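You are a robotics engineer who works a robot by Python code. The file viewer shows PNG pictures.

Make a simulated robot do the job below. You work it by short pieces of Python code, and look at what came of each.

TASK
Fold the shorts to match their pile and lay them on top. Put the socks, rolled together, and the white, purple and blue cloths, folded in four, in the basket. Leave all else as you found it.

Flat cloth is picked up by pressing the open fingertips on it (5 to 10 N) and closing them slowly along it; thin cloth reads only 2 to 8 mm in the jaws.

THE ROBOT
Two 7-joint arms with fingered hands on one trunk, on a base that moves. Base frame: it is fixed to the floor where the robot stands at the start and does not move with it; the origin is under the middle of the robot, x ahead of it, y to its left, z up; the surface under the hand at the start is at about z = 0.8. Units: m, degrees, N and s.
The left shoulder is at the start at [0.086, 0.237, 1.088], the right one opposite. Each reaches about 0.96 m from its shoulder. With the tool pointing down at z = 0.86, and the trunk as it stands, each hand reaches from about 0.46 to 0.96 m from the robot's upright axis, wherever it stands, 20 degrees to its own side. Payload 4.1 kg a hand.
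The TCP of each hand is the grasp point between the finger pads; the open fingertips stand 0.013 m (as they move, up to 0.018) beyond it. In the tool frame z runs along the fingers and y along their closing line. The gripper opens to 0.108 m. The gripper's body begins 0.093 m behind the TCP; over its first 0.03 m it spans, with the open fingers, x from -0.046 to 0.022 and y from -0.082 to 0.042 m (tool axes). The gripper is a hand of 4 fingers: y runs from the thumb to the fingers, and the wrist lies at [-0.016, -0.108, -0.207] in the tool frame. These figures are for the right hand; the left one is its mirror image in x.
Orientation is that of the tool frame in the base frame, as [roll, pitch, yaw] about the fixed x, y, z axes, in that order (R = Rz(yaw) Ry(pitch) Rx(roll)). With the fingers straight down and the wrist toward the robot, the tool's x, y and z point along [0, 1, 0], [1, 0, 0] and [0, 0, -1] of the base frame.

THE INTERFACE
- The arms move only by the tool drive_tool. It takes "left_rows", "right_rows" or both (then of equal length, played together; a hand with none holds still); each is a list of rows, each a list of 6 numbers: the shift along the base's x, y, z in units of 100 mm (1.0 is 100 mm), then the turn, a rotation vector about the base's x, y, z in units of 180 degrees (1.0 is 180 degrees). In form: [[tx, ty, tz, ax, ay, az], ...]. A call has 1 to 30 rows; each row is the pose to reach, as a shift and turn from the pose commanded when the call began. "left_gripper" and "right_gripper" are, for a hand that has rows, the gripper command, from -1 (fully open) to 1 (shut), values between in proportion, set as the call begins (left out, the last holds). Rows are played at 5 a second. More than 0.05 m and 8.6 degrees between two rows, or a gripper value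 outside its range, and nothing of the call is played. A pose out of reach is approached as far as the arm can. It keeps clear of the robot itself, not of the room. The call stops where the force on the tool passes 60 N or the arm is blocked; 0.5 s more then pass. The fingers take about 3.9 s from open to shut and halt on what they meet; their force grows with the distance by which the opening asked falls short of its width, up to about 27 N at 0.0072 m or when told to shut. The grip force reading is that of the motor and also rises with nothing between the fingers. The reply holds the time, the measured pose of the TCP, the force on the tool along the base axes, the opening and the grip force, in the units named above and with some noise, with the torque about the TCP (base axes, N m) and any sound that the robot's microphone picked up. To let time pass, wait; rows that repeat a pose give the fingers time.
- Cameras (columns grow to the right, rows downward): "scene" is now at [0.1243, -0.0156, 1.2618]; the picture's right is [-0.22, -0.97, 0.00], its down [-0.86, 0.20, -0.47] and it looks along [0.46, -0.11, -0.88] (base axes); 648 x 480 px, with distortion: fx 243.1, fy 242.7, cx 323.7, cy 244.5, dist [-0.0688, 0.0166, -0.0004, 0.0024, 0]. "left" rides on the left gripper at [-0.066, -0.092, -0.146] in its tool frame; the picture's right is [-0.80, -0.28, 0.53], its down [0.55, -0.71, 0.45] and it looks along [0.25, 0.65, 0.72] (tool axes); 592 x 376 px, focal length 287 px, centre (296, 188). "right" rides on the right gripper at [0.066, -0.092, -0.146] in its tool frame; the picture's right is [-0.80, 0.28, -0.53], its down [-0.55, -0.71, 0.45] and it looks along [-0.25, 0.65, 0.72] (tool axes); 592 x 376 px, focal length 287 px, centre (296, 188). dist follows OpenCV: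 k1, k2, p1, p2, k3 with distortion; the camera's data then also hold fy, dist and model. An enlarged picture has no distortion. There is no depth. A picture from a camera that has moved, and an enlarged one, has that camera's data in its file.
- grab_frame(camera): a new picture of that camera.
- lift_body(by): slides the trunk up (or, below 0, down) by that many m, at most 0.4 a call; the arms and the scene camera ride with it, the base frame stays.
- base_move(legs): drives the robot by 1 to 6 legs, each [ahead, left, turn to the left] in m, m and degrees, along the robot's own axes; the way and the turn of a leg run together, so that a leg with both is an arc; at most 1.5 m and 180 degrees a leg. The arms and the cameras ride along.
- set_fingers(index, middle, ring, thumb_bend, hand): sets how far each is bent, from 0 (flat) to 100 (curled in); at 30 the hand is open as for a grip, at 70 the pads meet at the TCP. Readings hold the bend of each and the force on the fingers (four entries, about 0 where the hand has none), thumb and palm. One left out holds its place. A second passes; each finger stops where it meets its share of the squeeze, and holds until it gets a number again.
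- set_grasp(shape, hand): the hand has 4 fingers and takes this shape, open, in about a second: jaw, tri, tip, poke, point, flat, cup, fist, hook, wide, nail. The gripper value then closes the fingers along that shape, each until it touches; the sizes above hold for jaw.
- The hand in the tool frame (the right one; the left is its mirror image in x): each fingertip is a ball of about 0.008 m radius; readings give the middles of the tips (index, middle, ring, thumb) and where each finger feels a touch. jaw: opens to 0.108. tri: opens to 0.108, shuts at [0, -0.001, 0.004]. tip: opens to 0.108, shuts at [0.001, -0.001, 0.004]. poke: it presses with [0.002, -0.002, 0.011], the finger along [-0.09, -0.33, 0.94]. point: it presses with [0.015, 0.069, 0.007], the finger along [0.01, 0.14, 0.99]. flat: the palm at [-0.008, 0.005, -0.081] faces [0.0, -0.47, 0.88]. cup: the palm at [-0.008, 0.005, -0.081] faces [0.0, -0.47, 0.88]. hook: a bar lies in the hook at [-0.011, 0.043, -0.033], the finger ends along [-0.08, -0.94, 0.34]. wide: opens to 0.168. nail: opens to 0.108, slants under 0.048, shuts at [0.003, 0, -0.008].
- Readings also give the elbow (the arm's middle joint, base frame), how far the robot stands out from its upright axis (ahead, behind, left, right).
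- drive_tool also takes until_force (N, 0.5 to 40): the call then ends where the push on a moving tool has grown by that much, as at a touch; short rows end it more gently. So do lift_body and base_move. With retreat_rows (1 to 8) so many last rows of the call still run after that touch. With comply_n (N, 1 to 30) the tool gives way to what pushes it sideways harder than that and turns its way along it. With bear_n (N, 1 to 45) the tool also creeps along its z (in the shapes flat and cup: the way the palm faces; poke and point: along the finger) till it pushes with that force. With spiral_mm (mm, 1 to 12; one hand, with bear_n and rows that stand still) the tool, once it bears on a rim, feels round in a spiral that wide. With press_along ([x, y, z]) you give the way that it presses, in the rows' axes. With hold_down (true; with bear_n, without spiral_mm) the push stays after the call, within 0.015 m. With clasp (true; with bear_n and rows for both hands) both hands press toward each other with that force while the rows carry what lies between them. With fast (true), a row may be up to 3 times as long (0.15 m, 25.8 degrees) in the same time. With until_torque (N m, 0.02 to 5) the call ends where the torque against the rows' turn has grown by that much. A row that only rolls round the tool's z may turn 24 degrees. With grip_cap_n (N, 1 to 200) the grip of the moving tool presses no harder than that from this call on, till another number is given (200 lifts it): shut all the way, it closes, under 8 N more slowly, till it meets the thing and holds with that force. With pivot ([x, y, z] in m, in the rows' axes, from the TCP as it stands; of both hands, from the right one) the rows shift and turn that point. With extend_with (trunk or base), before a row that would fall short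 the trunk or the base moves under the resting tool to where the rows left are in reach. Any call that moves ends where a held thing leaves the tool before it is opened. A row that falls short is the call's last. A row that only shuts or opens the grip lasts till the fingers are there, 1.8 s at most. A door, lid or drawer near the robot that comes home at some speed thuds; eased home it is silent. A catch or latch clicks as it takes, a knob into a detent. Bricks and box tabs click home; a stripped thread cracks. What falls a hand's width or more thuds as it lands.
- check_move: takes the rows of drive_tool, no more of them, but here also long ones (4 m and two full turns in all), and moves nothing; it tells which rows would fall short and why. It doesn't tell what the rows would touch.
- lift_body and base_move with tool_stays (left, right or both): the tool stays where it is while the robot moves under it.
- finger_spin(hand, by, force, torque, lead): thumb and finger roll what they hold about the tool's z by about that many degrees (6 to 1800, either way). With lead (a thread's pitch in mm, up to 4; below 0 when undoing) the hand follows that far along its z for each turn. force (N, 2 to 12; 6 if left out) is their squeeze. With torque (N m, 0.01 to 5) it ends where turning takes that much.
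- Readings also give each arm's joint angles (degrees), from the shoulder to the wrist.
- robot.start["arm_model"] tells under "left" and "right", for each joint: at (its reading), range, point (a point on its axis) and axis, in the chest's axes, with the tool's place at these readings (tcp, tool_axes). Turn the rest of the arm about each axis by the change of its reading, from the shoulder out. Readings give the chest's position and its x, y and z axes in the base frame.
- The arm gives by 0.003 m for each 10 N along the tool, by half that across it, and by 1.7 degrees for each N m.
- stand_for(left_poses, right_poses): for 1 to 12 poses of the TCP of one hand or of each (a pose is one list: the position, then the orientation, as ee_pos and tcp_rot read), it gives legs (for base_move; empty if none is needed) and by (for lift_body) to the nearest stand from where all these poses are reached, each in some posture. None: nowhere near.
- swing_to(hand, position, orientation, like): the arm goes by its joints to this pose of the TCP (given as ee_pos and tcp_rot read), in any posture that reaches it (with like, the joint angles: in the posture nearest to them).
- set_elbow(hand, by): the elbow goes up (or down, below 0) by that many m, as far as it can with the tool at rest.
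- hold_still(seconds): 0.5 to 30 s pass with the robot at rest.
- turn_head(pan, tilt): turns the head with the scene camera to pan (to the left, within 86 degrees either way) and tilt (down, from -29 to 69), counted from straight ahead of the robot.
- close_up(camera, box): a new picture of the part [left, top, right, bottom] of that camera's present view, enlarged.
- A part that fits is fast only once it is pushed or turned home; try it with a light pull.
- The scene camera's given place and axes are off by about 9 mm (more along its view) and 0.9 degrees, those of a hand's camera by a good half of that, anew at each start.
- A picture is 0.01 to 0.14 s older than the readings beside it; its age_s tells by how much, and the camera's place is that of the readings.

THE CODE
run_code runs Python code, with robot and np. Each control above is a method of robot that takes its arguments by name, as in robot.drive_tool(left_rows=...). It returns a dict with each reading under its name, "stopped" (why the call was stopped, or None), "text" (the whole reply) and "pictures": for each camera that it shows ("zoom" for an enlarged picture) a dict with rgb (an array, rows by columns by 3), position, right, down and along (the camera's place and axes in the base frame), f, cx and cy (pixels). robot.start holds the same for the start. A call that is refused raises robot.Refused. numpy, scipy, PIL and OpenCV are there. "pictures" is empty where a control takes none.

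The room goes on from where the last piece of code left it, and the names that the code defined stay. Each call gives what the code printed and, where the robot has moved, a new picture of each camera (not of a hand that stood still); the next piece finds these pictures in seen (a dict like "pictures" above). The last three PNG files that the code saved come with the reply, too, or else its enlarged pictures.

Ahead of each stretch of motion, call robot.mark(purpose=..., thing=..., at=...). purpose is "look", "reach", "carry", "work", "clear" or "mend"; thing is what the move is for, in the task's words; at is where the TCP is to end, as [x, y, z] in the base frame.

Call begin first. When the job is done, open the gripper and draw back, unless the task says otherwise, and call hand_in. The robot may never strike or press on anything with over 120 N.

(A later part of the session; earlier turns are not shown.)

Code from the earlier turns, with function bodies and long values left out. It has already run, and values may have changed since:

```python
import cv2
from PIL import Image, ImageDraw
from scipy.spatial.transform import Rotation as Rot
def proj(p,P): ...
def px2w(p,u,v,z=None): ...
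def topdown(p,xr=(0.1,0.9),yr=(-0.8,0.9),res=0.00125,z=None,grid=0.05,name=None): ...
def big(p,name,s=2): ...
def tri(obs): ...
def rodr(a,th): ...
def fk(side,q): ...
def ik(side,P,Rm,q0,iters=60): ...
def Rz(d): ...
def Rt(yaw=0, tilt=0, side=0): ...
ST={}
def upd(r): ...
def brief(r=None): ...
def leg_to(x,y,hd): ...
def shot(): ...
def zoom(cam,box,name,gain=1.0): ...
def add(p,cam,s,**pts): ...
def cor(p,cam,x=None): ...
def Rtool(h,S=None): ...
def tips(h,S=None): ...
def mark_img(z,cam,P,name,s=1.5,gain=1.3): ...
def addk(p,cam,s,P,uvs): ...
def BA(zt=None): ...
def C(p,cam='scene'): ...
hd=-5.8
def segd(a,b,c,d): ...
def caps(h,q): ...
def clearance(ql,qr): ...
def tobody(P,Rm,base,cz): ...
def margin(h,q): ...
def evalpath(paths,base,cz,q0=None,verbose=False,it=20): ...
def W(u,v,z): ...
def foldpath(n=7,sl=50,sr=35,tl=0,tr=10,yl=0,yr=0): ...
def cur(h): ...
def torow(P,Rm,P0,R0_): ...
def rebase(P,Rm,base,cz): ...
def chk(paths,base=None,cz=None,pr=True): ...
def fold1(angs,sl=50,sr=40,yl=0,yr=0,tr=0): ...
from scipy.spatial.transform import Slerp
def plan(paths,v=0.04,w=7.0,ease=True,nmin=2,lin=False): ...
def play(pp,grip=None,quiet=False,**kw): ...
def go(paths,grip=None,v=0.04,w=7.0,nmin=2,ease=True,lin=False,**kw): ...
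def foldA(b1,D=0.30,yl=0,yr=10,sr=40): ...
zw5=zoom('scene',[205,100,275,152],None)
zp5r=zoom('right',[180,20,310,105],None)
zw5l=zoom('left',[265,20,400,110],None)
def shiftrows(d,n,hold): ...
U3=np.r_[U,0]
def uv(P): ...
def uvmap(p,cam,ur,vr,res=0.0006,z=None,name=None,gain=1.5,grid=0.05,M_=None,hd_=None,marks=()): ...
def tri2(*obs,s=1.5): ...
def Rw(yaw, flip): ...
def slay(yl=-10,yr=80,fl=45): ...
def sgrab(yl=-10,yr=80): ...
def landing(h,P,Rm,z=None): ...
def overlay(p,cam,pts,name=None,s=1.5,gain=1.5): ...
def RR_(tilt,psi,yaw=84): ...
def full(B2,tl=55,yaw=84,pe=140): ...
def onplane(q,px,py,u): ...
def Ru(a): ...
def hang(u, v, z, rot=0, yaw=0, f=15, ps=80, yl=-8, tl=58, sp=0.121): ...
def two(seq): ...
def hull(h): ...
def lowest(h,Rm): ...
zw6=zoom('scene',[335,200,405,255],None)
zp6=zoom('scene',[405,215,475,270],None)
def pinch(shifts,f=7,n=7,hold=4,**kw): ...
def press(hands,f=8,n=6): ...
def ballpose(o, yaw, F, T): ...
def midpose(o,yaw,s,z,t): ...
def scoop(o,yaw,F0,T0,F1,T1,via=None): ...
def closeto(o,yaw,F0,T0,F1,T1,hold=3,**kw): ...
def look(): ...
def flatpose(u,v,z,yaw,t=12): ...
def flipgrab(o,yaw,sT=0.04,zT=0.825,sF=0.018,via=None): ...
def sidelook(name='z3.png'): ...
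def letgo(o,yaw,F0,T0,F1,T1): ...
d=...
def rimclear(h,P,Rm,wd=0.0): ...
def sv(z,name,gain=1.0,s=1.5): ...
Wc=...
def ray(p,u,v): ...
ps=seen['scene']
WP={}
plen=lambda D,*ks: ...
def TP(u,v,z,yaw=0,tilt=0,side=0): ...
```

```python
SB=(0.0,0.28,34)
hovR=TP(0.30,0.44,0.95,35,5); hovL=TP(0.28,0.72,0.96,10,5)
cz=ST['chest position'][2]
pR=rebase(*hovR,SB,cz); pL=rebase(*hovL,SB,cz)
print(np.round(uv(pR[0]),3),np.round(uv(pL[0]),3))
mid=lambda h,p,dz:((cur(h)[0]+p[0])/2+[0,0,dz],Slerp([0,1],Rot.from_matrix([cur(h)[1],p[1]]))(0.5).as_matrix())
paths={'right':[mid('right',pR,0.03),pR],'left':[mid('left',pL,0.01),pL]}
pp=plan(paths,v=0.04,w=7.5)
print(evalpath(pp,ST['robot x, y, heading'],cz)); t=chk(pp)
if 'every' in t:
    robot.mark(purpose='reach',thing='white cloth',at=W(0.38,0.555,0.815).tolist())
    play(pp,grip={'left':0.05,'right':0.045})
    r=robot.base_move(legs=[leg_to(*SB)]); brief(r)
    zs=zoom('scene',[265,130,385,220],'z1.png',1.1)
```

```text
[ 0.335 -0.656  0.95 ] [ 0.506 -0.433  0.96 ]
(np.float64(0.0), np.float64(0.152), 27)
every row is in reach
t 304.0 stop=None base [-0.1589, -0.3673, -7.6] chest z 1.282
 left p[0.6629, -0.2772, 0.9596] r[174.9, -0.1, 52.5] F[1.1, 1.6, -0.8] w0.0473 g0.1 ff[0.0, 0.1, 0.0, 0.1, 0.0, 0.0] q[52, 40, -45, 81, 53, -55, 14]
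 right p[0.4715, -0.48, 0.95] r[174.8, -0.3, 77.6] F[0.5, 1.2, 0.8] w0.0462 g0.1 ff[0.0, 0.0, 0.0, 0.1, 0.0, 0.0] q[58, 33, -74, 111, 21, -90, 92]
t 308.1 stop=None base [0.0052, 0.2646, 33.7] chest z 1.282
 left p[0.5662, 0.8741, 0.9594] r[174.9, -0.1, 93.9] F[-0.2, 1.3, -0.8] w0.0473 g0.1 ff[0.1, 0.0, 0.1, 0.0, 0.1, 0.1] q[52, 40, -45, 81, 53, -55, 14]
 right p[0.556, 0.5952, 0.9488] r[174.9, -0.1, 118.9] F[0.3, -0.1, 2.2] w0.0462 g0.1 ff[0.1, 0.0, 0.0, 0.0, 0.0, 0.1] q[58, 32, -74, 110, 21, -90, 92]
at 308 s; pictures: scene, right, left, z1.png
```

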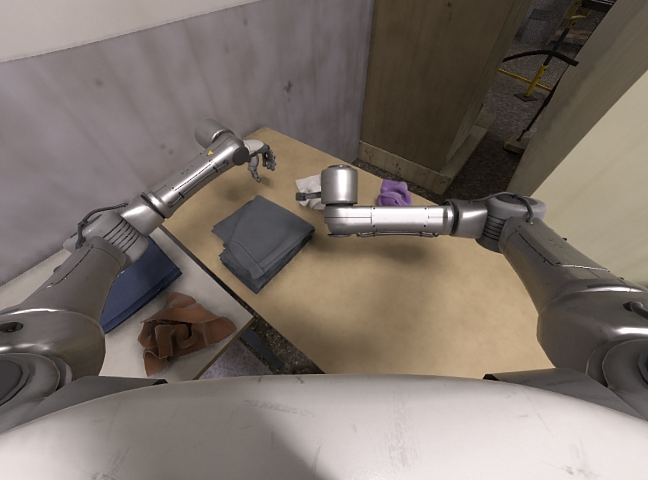

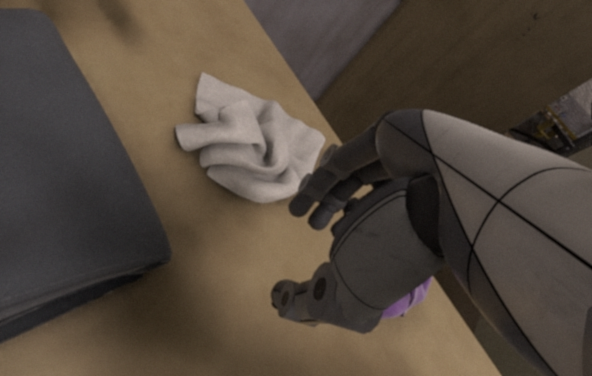

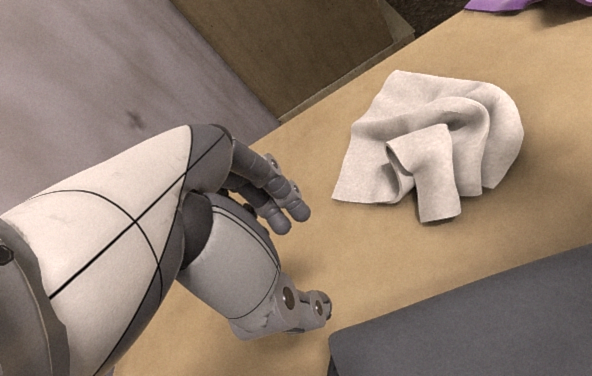

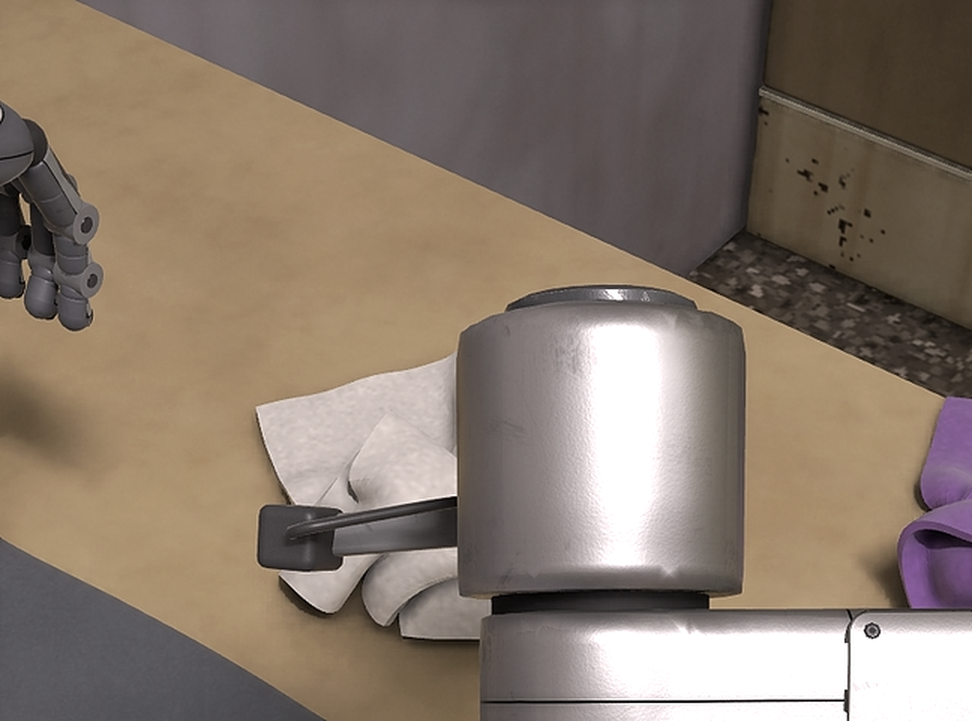

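```python
zl=zoom('left',[315,55,545,235],'z1.png',1.1)
zr=zoom('right',[150,60,350,215],'z2.png',1.5)
zl2=zoom('left',[370,130,500,230],'z3.png',1.1)
```

```text
at 308 s; pictures: z1.png, z2.png, z3.png
```

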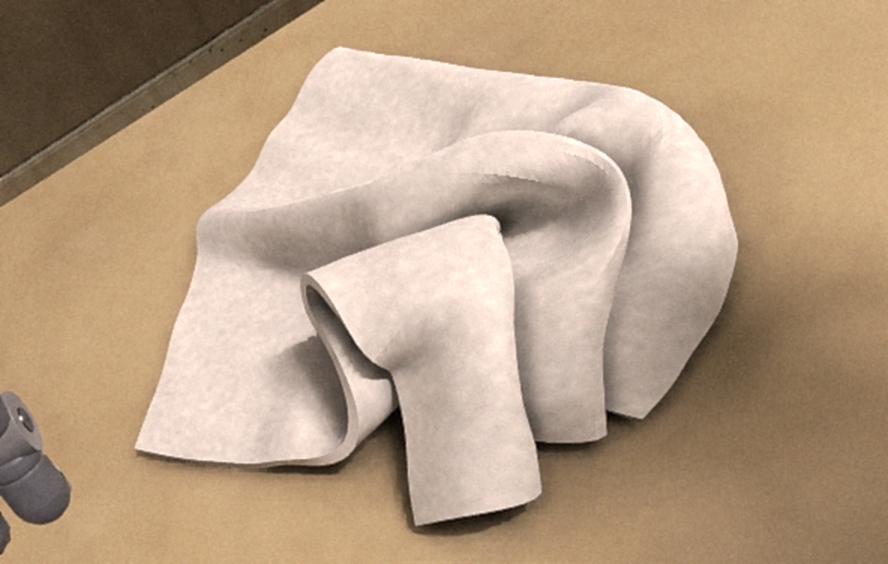

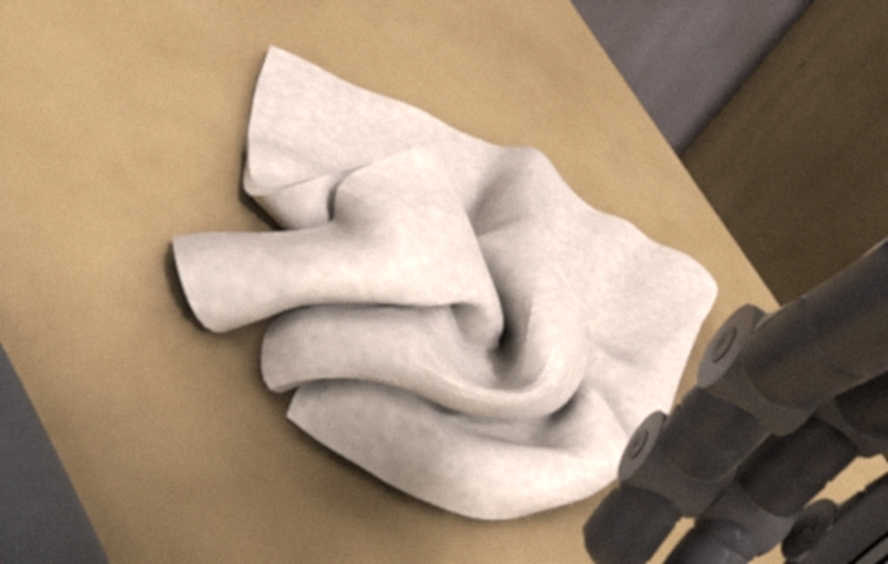

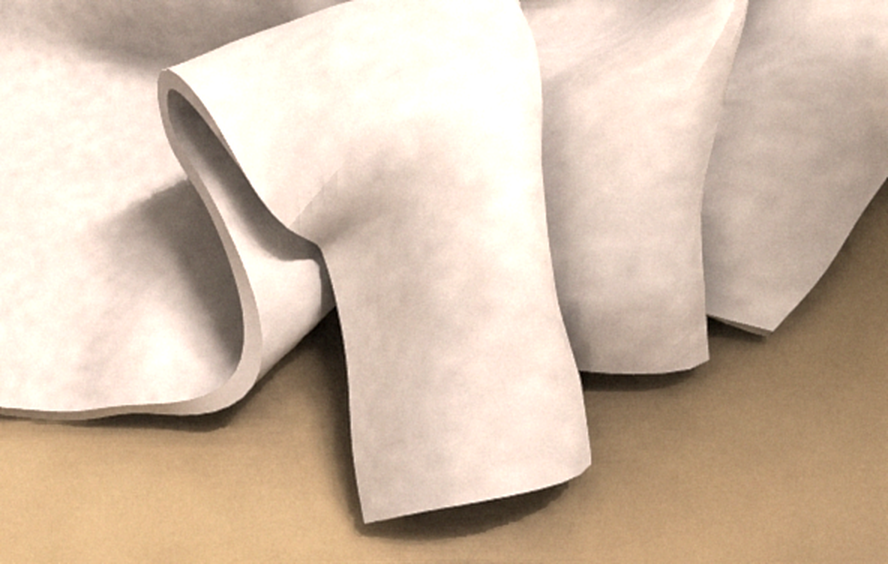

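```python
ob={'D':((415,526),(172,238)),'C':((643,417),(287,416)),'D2':((540,493),(213,331)),'A':((135,450),(270,45)),'B':((337,47),(718,290)),'CD':((605,436),(273,390)),'Dn':((388,371),(335,222)),'top':((310,272),(415,148))}
WP={}
for k,(a,b) in ob.items():
    X,e=tri2((zl,'left',*a),(zr,'right',*b)); WP[k]=X; print(k,np.round(X,3),np.round(uv(X),3),e)
im1=uvmap(zl,'left',(0.32,0.52),(0.46,0.70),res=0.0004,z=0.808,gain=1.1,grid=0.02)
im2=uvmap(zr,'right',(0.32,0.52),(0.46,0.70),res=0.0004,z=0.808,gain=1.4,grid=0.02)
Image.fromarray(np.hstack([im1,im2])).save('z1.png')
print(ST['left_fingertips'],ST['right_fingertips'])
```

```text
D [0.636 0.802 0.802] [0.37  0.637 0.802] 0.2
C [0.633 0.724 0.803] [0.375 0.559 0.803] 0.8
D2 [0.627 0.762 0.802] [0.365 0.597 0.802] 1.5
A [0.731 0.886 0.804] [0.457 0.73  0.804] 0.8
B [0.89  0.709 0.81 ] [0.633 0.57  0.81 ] 0.1
CD [0.635 0.736 0.801] [0.376 0.571 0.801] 0.6
Dn [0.683 0.781 0.825] [0.419 0.621 0.825] 0.6
top [0.712 0.786 0.856] [0.448 0.629 0.856] 5.5
[[-0.008, 0.0327, 0.0049], [0.0098, 0.0333, 0.0037], [0.0275, 0.0326, -0.0003], [0.0028, -0.0331, 0.0025]] [[0.008, 0.03, 0.004], [-0.0098, 0.0303, 0.0043], [-0.0265, 0.0312, -0.0003], [-0.0024, -0.0304, 0.0037]]
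at 308 s; pictures: z1.png
```

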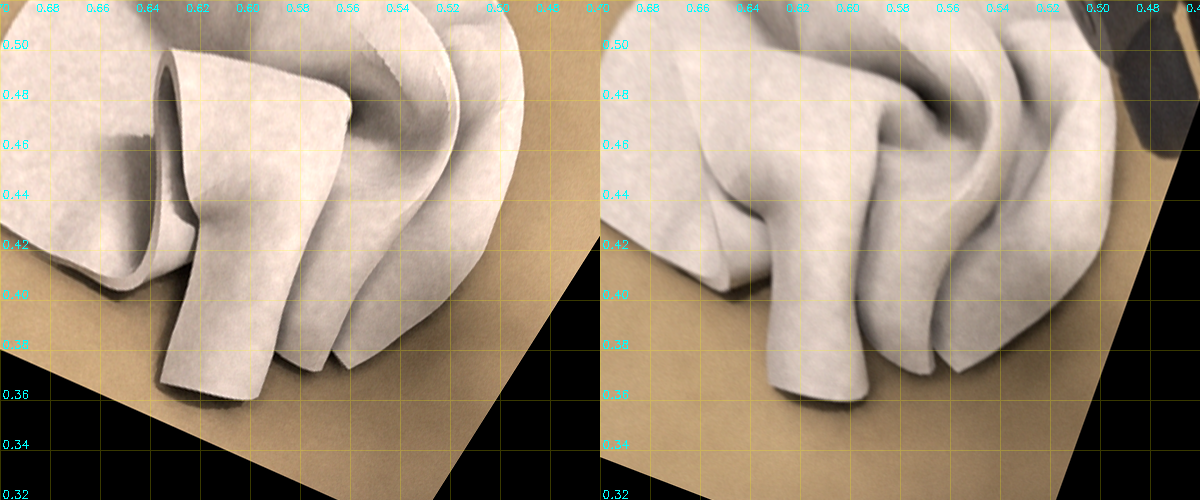

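```python
def dirv(yaw): return np.array([np.cos(np.radians(yaw)),np.sin(np.radians(yaw))])
def fpose(F,yaw,w,z=0.822,tilt=0,side=0):
    # pose whose finger balls stand over table point F
    c=np.array(F)-dirv(yaw)*(w/2+0.008); return TP(c[0],c[1],z,yaw,tilt,side)
def tpose(T,yaw,w,z=0.822,tilt=0,side=0):
    c=np.array(T)+dirv(yaw)*(w/2+0.008); return TP(c[0],c[1],z,yaw,tilt,side)
gD=fpose((0.399,0.621),0,0.046,0.824)
up=(gD[0]+[-0.012,0.005,0.05],gD[1])
pp=plan({'left':[up,gD]},v=0.03)
t=chk(pp); print(evalpath(pp,ST['robot x, y, heading'],ST['chest position'][2]))
end=(gD[0]+0.023*U3+[0,0,-0.012],gD[1]); chk({'left':[gD,end]})
a=overlay(zl,'left',landing('left',*gD,z=0.805),'z1.png',gain=1.1)
```

```text
every row is in reach
(np.float64(0.0), 9, 42)
every row is in reach
at 308 s; pictures: scene, z1.png
```

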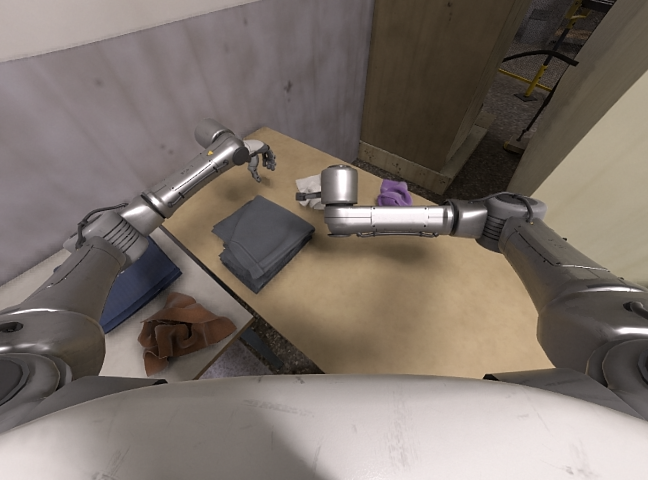

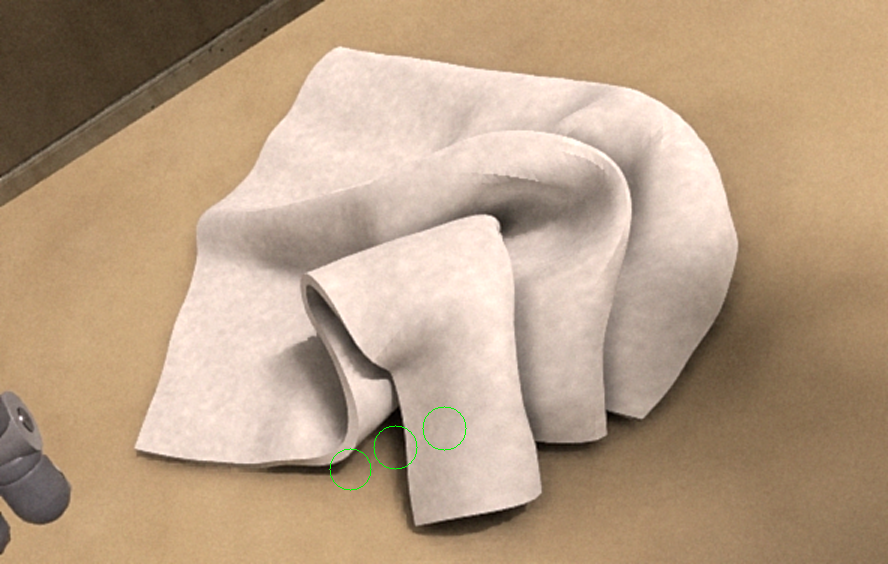

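```python
gD=fpose((0.397,0.616),-8,0.046,0.824)
up=(gD[0]+[-0.012,0.005,0.05],gD[1])
pp=plan({'left':[up,gD]},v=0.03)
t=chk(pp); end=(gD[0]+0.023*gD[1][:,1]+[0,0,-0.012],gD[1]); t2=chk({'left':[gD,end]})
if 'every' in t and 'every' in t2:
    robot.mark(purpose='reach',thing='white cloth',at=end[0].tolist())
    play(pp); press(['left'],8)
    z1=zoom('right',[130,70,300,200],'z1.png',1.5)
    pinch({'left':0.023},f=7,n=8,hold=4)
    z2=zoom('right',[130,70,300,200],'z2.png',1.5)
    z3=zoom('left',[220,150,480,350],'z3.png',1.2)
```

```text
every row is in reach
every row is in reach
t 310.2 stop=None base [0.0052, 0.2646, 33.7] chest z 1.282
 left p[0.6307, 0.785, 0.8247] r[179.9, 0.1, 76.1] F[-0.7, -0.1, 2.4] w0.0473 g0.1 ff[0.0, 0.0, 0.0, 0.1, 0.1, 0.1] q[57, 20, -52, 50, 68, -46, -18]
 right p[0.556, 0.5939, 0.9493] r[174.8, -0.1, 118.9] F[0.4, -0.7, 1.1] w0.0462 g0.1 ff[0.0, 0.0, 0.0, 0.0, 0.0, 0.0] q[58, 32, -74, 111, 21, -90, 92]
 press 0 left [-0.4, 0.5, 6.9] [0.8175 0.8168 0.8218 0.8186]
t 314.5 stop=None base [0.0052, 0.2646, 33.7] chest z 1.282
 left p[0.6556, 0.7792, 0.8212] r[179.8, 0.0, 76.1] F[-1.1, -0.2, 8.5] w0.0000 g26.8 ff[0.1, 0.0, 0.0, 0.0, 0.1, 0.0] q[63, 13, -51, 35, 74, -44, -28]
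 right p[0.5557, 0.5934, 0.9497] r[174.8, -0.2, 118.9] F[0.7, -0.1, 0.5] w0.0462 g0.0 ff[0.1, 0.1, 0.0, 0.0, 0.0, 0.0] q[58, 32, -74, 110, 21, -90, 92]
at 315 s; pictures: scene, left, z1.png, z2.png, z3.png
```

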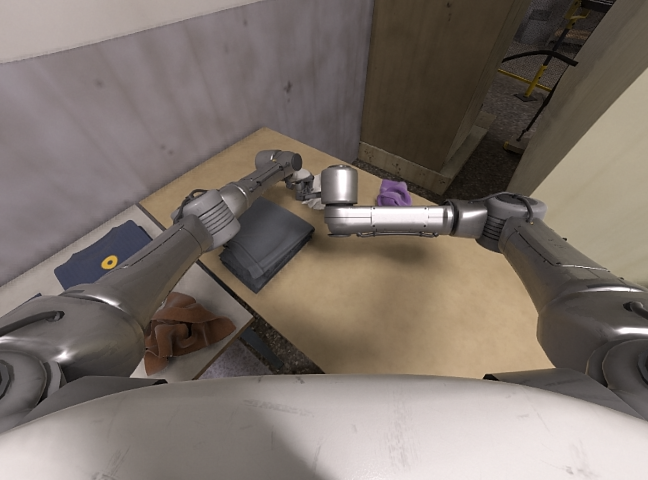

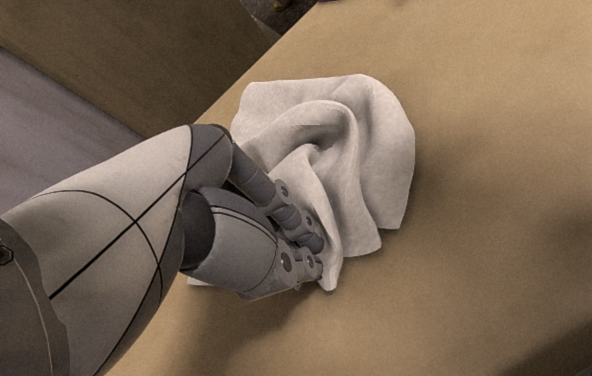

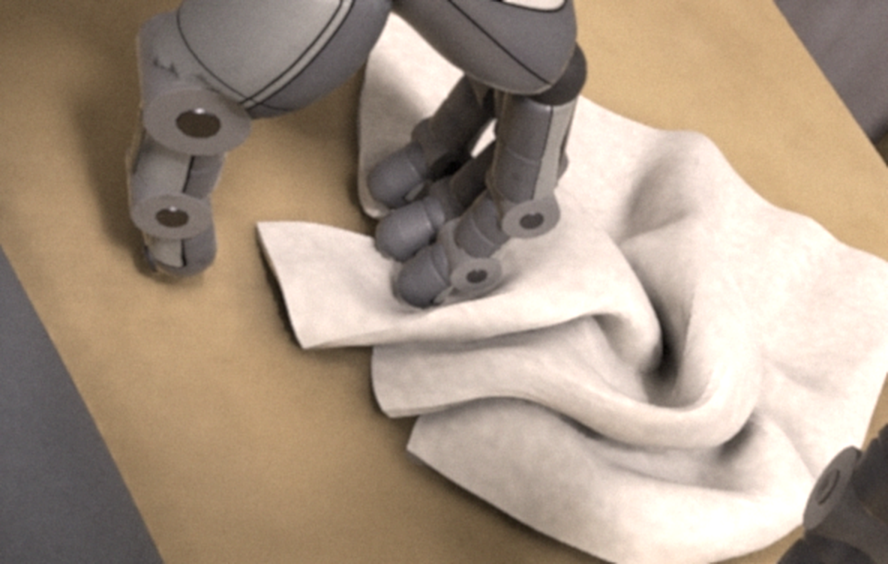

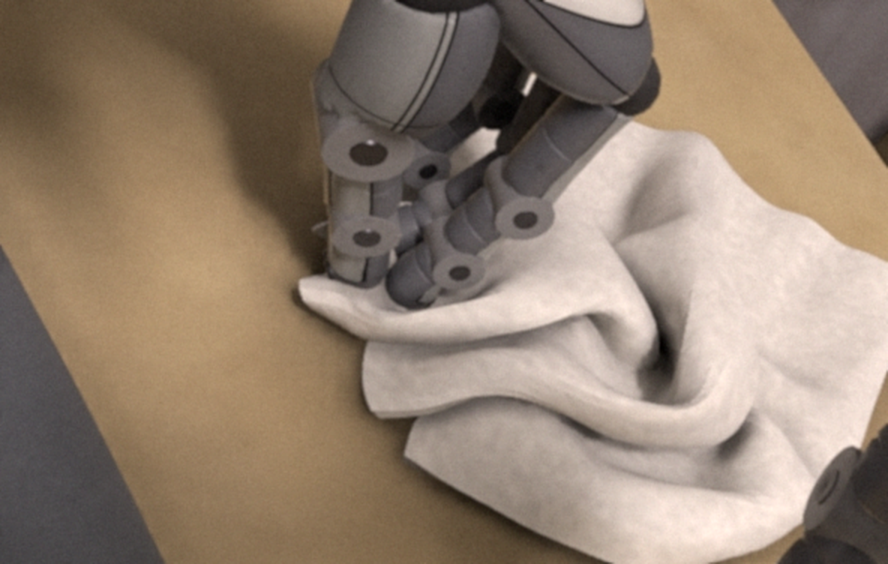

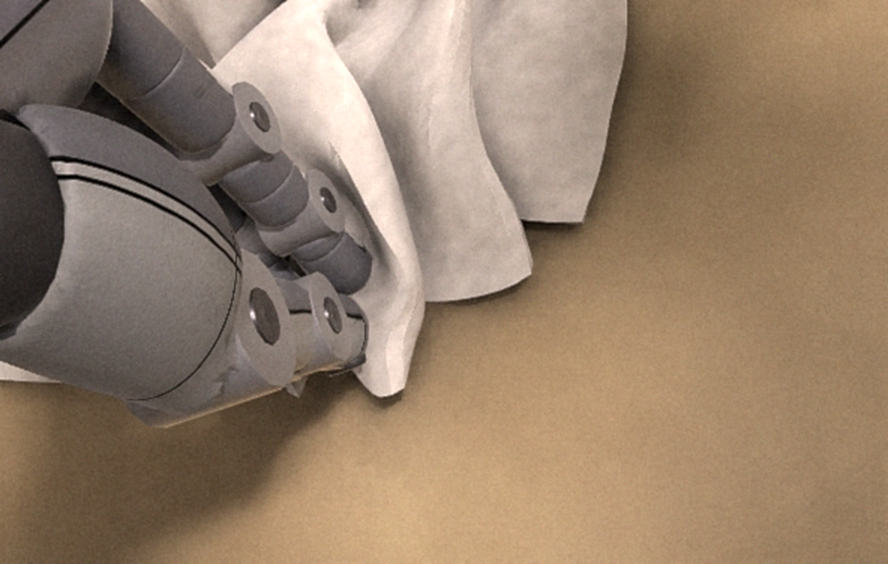

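```python
robot.mark(purpose='work',thing='white cloth',at=W(0.35,0.69,0.92).tolist())
pa=[TP(0.385,0.625,0.86,-6),TP(0.35,0.69,0.925,0)]
pp=plan({'left':pa},v=0.025); t=chk(pp)
if 'every' in t: play(pp)
zr=zoom('right',[60,0,330,210],'z1.png',1.5)
zl=zoom('left',[220,60,580,360],'z2.png',1.1)
```

```text
every row is in reach
t 317.4 stop=None base [0.0052, 0.2646, 33.7] chest z 1.282
 left p[0.6167, 0.8576, 0.9214] r[180.0, -0.1, 84.1] F[-0.4, 1.0, -1.1] w0.0000 g27.0 ff[0.0, 0.1, 0.0, 0.0, 0.0, 0.0] q[60, 29, -48, 59, 65, -54, -8]
 right p[0.556, 0.5944, 0.9492] r[174.9, -0.1, 118.9] F[-1.5, 0.7, 1.2] w0.0462 g0.0 ff[0.1, 0.0, 0.1, 0.1, 0.0, 0.1] q[58, 33, -74, 111, 21, -90, 92]
at 317 s; pictures: scene, left, z1.png, z2.png
```

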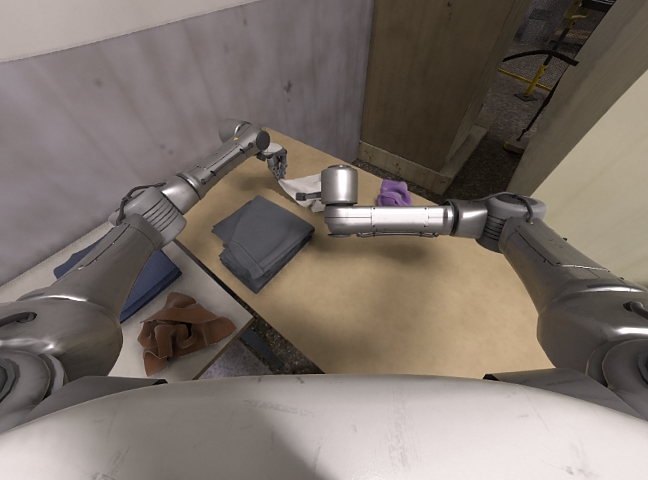

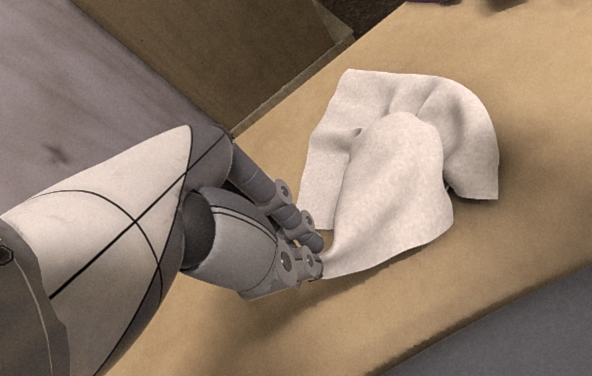

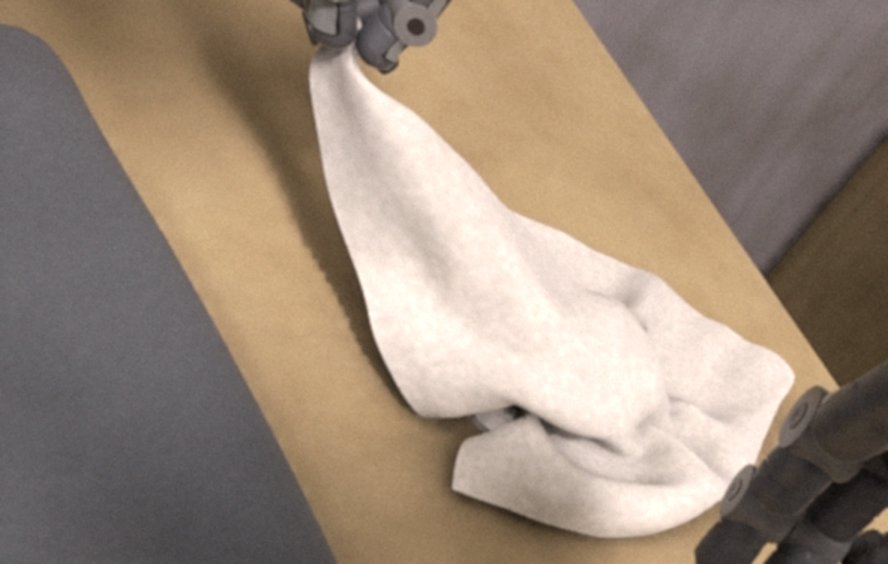

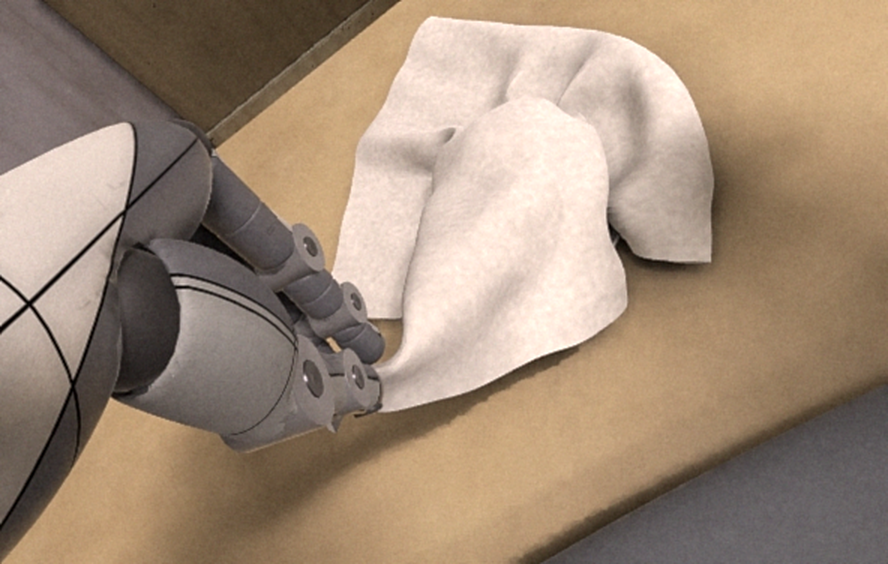

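```python
X,e=tri2((zl,'left',711,262),(zr,'right',452,488)); print(np.round(uv(X),3),e)
im1=uvmap(zl,'left',(0.32,0.52),(0.44,0.68),res=0.0004,z=0.804,gain=1.1,grid=0.02)
im2=uvmap(zr,'right',(0.32,0.52),(0.44,0.68),res=0.0004,z=0.804,gain=1.4,grid=0.02)
Image.fromarray(np.hstack([im1,im2])).save('z1.png')
```

```text
[0.36  0.552 0.803] 0.1
at 317 s; pictures: z1.png
```

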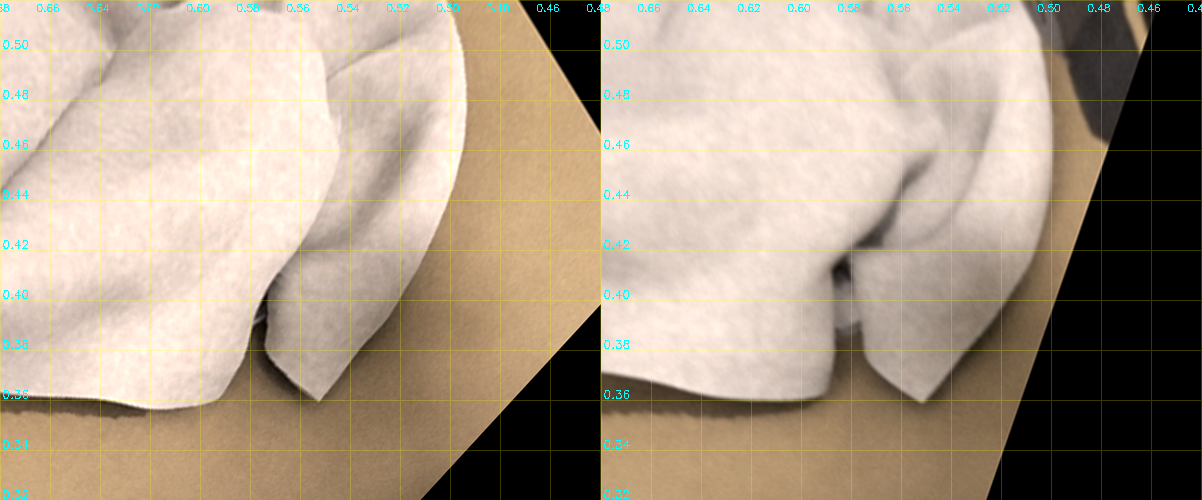

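```python
def spheres(h,P,Rm):
    s=1 if h=='right' else -1
    L=[((0.066*s,-0.092,-0.146),0.022),((0.03*s,-0.095,-0.16),0.02),((-0.016*s,-0.108,-0.207),0.055),((-0.014*s,-0.075,-0.15),0.045),((-0.012*s,-0.03,-0.105),0.042),((-0.012*s,0.015,-0.085),0.038),((-0.01*s,0.02,-0.035),0.033),((-0.005*s,-0.04,-0.05),0.025),((-0.005*s,0,0),0.025)]
    return np.array([P+Rm@np.array(a) for a,b in L]),np.array([b for a,b in L])
def handgap(pl,pr_):
    A,ra=spheres('left',*pl); B,rb=spheres('right',*pr_)
    return round(float((np.linalg.norm(A[:,None]-B[None],axis=2)-ra[:,None]-rb[None]).min()),3)
def gap(pp):
    N=len(list(pp.values())[0]); return min(handgap(pp['left'][i] if 'left' in pp else cur('left'),pp['right'][i] if 'right' in pp else cur('right')) for i in range(N))
gC=fpose((0.396,0.552),10,0.046,0.822)
upC=(gC[0]+[-0.012,-0.015,0.045],gC[1])
l1=TP(0.345,0.705,0.925,-3,0,-6)
pp=plan({'right':[upC,gC],'left':[l1,l1]},v=0.03)
t=chk(pp); print(evalpath(pp,ST['robot x, y, heading'],ST['chest position'][2]),gap(pp))
end=(gC[0]+0.023*gC[1][:,1]+[0,0,-0.008],gC[1]); t2=chk({'right':[gC,end]})
```

```text
every row is in reach
(np.float64(0.0), np.float64(0.055), 25) 0.061
every row is in reach
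at 317 s; pictures: scene
```

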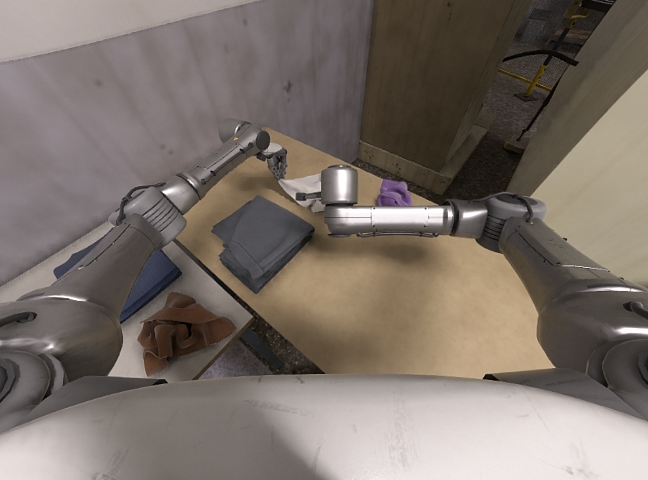

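```python
pp=plan({'right':[upC,gC]},v=0.03); g_=gap(pp); t=chk(pp); print(g_,handgap(cur('left'),end))
if 'every' in t and g_>0.02:
    robot.mark(purpose='reach',thing='white cloth',at=end[0].tolist())
    play(pp); press(['right'],8)
    z1=zoom('right',[170,150,420,350],'z1.png',1.6)
    pinch({'right':0.022},f=7,n=8,hold=4)
    z2=zoom('right',[170,150,420,350],'z2.png',1.6)
```

```text
every row is in reach
0.03 0.045
t 320.3 stop=None base [0.0052, 0.2646, 33.7] chest z 1.282
 left p[0.6166, 0.8579, 0.9211] r[180.0, -0.1, 84.1] F[-0.9, 0.2, -1.6] w0.0000 g27.2 ff[0.0, 0.1, 0.0, 0.0, 0.1, 0.1] q[60, 29, -48, 59, 65, -54, -8]
 right p[0.6222, 0.7133, 0.8216] r[179.7, 0.1, 94.3] F[-0.6, 0.4, 1.4] w0.0462 g0.0 ff[0.0, 0.0, 0.0, 0.0, 0.0, 0.0] q[62, 3, -75, 49, 26, -75, 99]
 press 0 right [0.4, 0.5, 7.9] [0.8119 0.8123 0.8169 0.8121]
t 324.9 stop=None base [0.0052, 0.2646, 33.7] chest z 1.282
 left p[0.6159, 0.8578, 0.9217] r[180.0, -0.1, 84.1] F[-1.1, 1.0, -1.5] w0.0000 g27.2 ff[0.0, 0.1, 0.0, 0.0, 0.1, 0.1] q[60, 29, -48, 59, 65, -54, -8]
 right p[0.6438, 0.7155, 0.8163] r[179.6, 0.0, 94.4] F[-1.3, -0.8, 5.6] w0.0000 g27.0 ff[0.0, 0.0, 0.0, 0.0, 0.0, 0.0] q[64, 1, -75, 41, 27, -70, 97]
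at 325 s; pictures: scene, right, z1.png, z2.png
```

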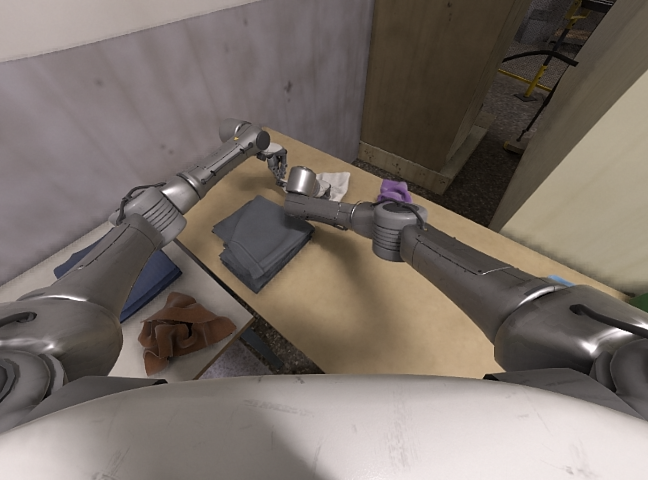

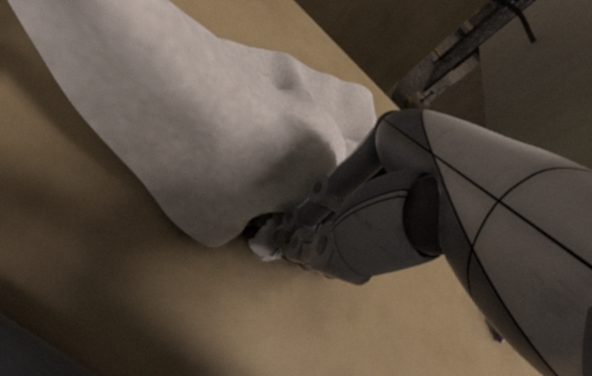

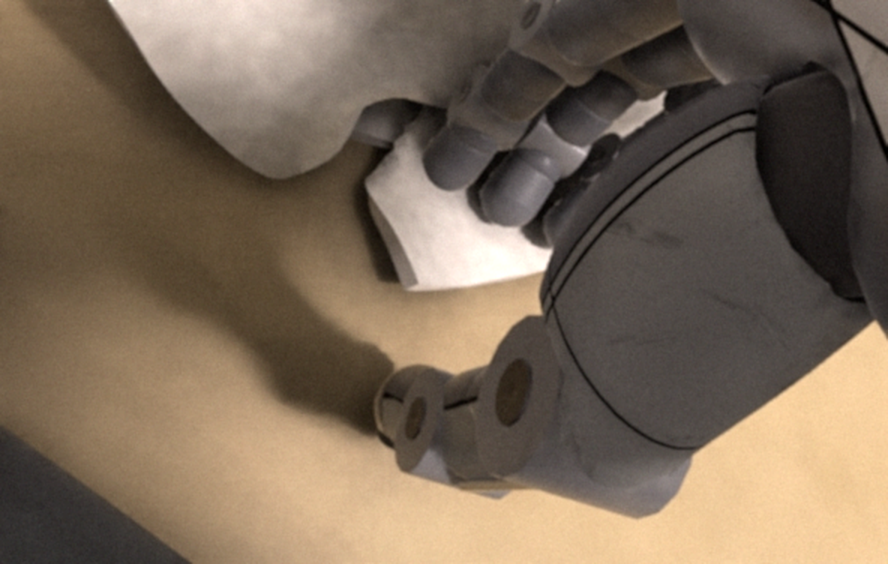

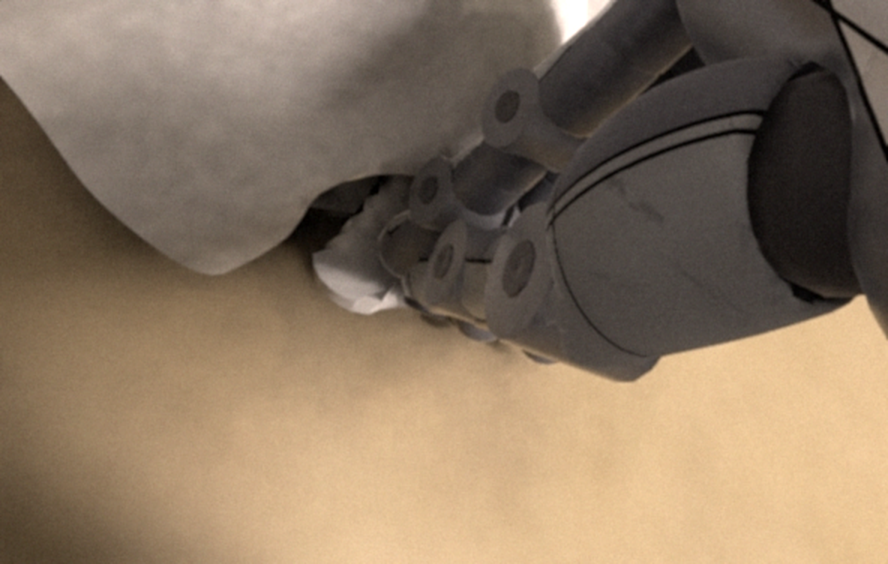

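```python
def BP(x,y,z,yaw=0,tilt=0,side=0,base=None):
    b=ST['robot x, y, heading'] if base is None else base
    return (np.array([b[0],b[1],0])+Rz(b[2])@np.array([x,y,0])+[0,0,z],Rt(b[2]+yaw,tilt,side))
pl=[TP(0.35,0.70,0.95,3,3),TP(0.33,0.64,1.06,12,14),BP(0.66,0.118,1.17,-15,25)]
prr=[TP(0.385,0.51,0.89,18,3),TP(0.39,0.43,1.04,40,14),BP(0.66,-0.118,1.17,22,25)]
pp=plan({'left':pl,'right':prr},v=0.03,w=6)
dd=[np.linalg.norm(a[0]-b[0]) for a,b in zip(pp['left'],pp['right'])]; print(np.round(dd,3))
t=chk(pp); print(evalpath(pp,ST['robot x, y, heading'],ST['chest position'][2]),gap(pp),np.round(uv(pl[-1][0]),3),np.round(uv(prr[-1][0]),3))
if 'every' in t:
    robot.mark(purpose='carry',thing='white cloth',at=W(0.35,0.0,1.15).tolist())
    play(pp)
    z1=zoom('scene',[220,100,430,300],'z1.png',1.1)
```

```text
[0.182 0.189 0.197 0.206 0.213 0.216 0.218 0.219 0.219 0.22  0.221 0.223
 0.225 0.229 0.233 0.236]
every row is in reach
(np.float64(0.0), np.float64(0.041), 16) 0.051 [0.232 0.55  1.17 ] [0.382 0.368 1.17 ]
t 329.3 stop=None base [0.0052, 0.2646, 33.7] chest z 1.282
 left p[0.49, 0.7279, 1.1701] r[155.1, 0.1, 108.6] F[-1.2, 3.0, 0.7] w0.0000 g27.1 ff[0.0, 0.1, 0.1, 0.0, 0.1, 0.1] q[48, 42, -38, 129, 22, -84, 54]
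 right p[0.6207, 0.5308, 1.1668] r[155.5, -0.2, 145.5] F[0.1, -1.5, 0.8] w0.0000 g3.1 ff[0.0, 0.1, 0.1, 0.1, 0.0, 0.0] q[61, 61, -59, 129, 28, -63, 70]
at 330 s; pictures: scene, right, left, z1.png
```

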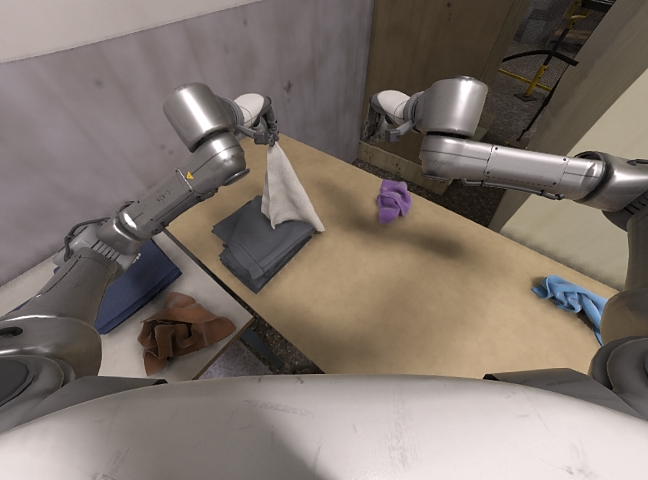

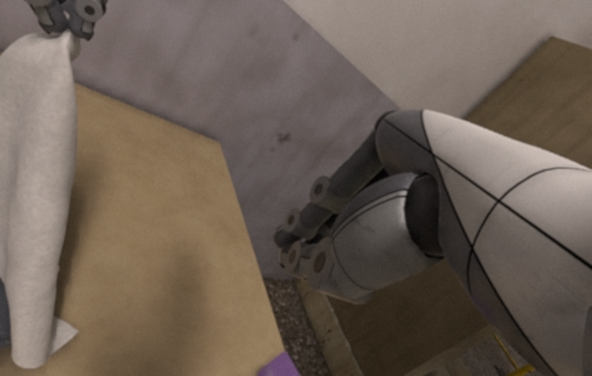

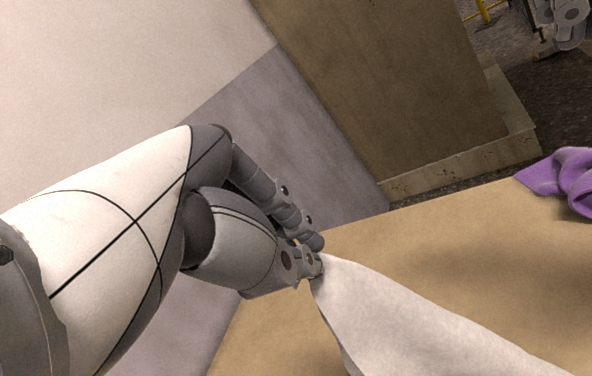

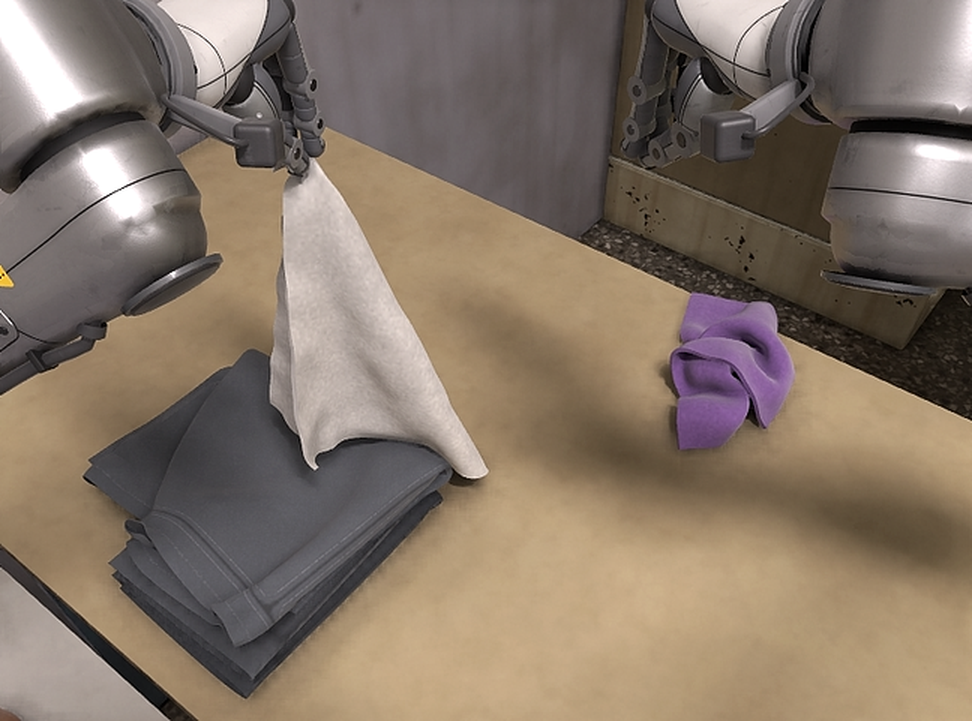

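```python
zs=zoom('scene',[250,130,350,245],'z1.png',1.1)
zr=zoom('right',[0,0,200,376],'z2.png',1.6)
print(np.round(uv(cur('left')[0]),3))
c=cor(z1,'scene')
for nm,(a,b),zz in [('B',(487,473),0.806),('C',(315,468),0.90),('C',(315,468),0.88),('A',(272,400),0.9)]: print(nm,np.round(uv(px2w(c,a/1.5,b/1.5,zz)),3))
```

```text
[0.233 0.549 1.17 ]
B [0.319 0.461 0.806]
C [0.172 0.537 0.9  ]
C [0.181 0.552 0.88 ]
A [0.206 0.629 0.9  ]
at 332 s; pictures: z1.png, z2.png
```

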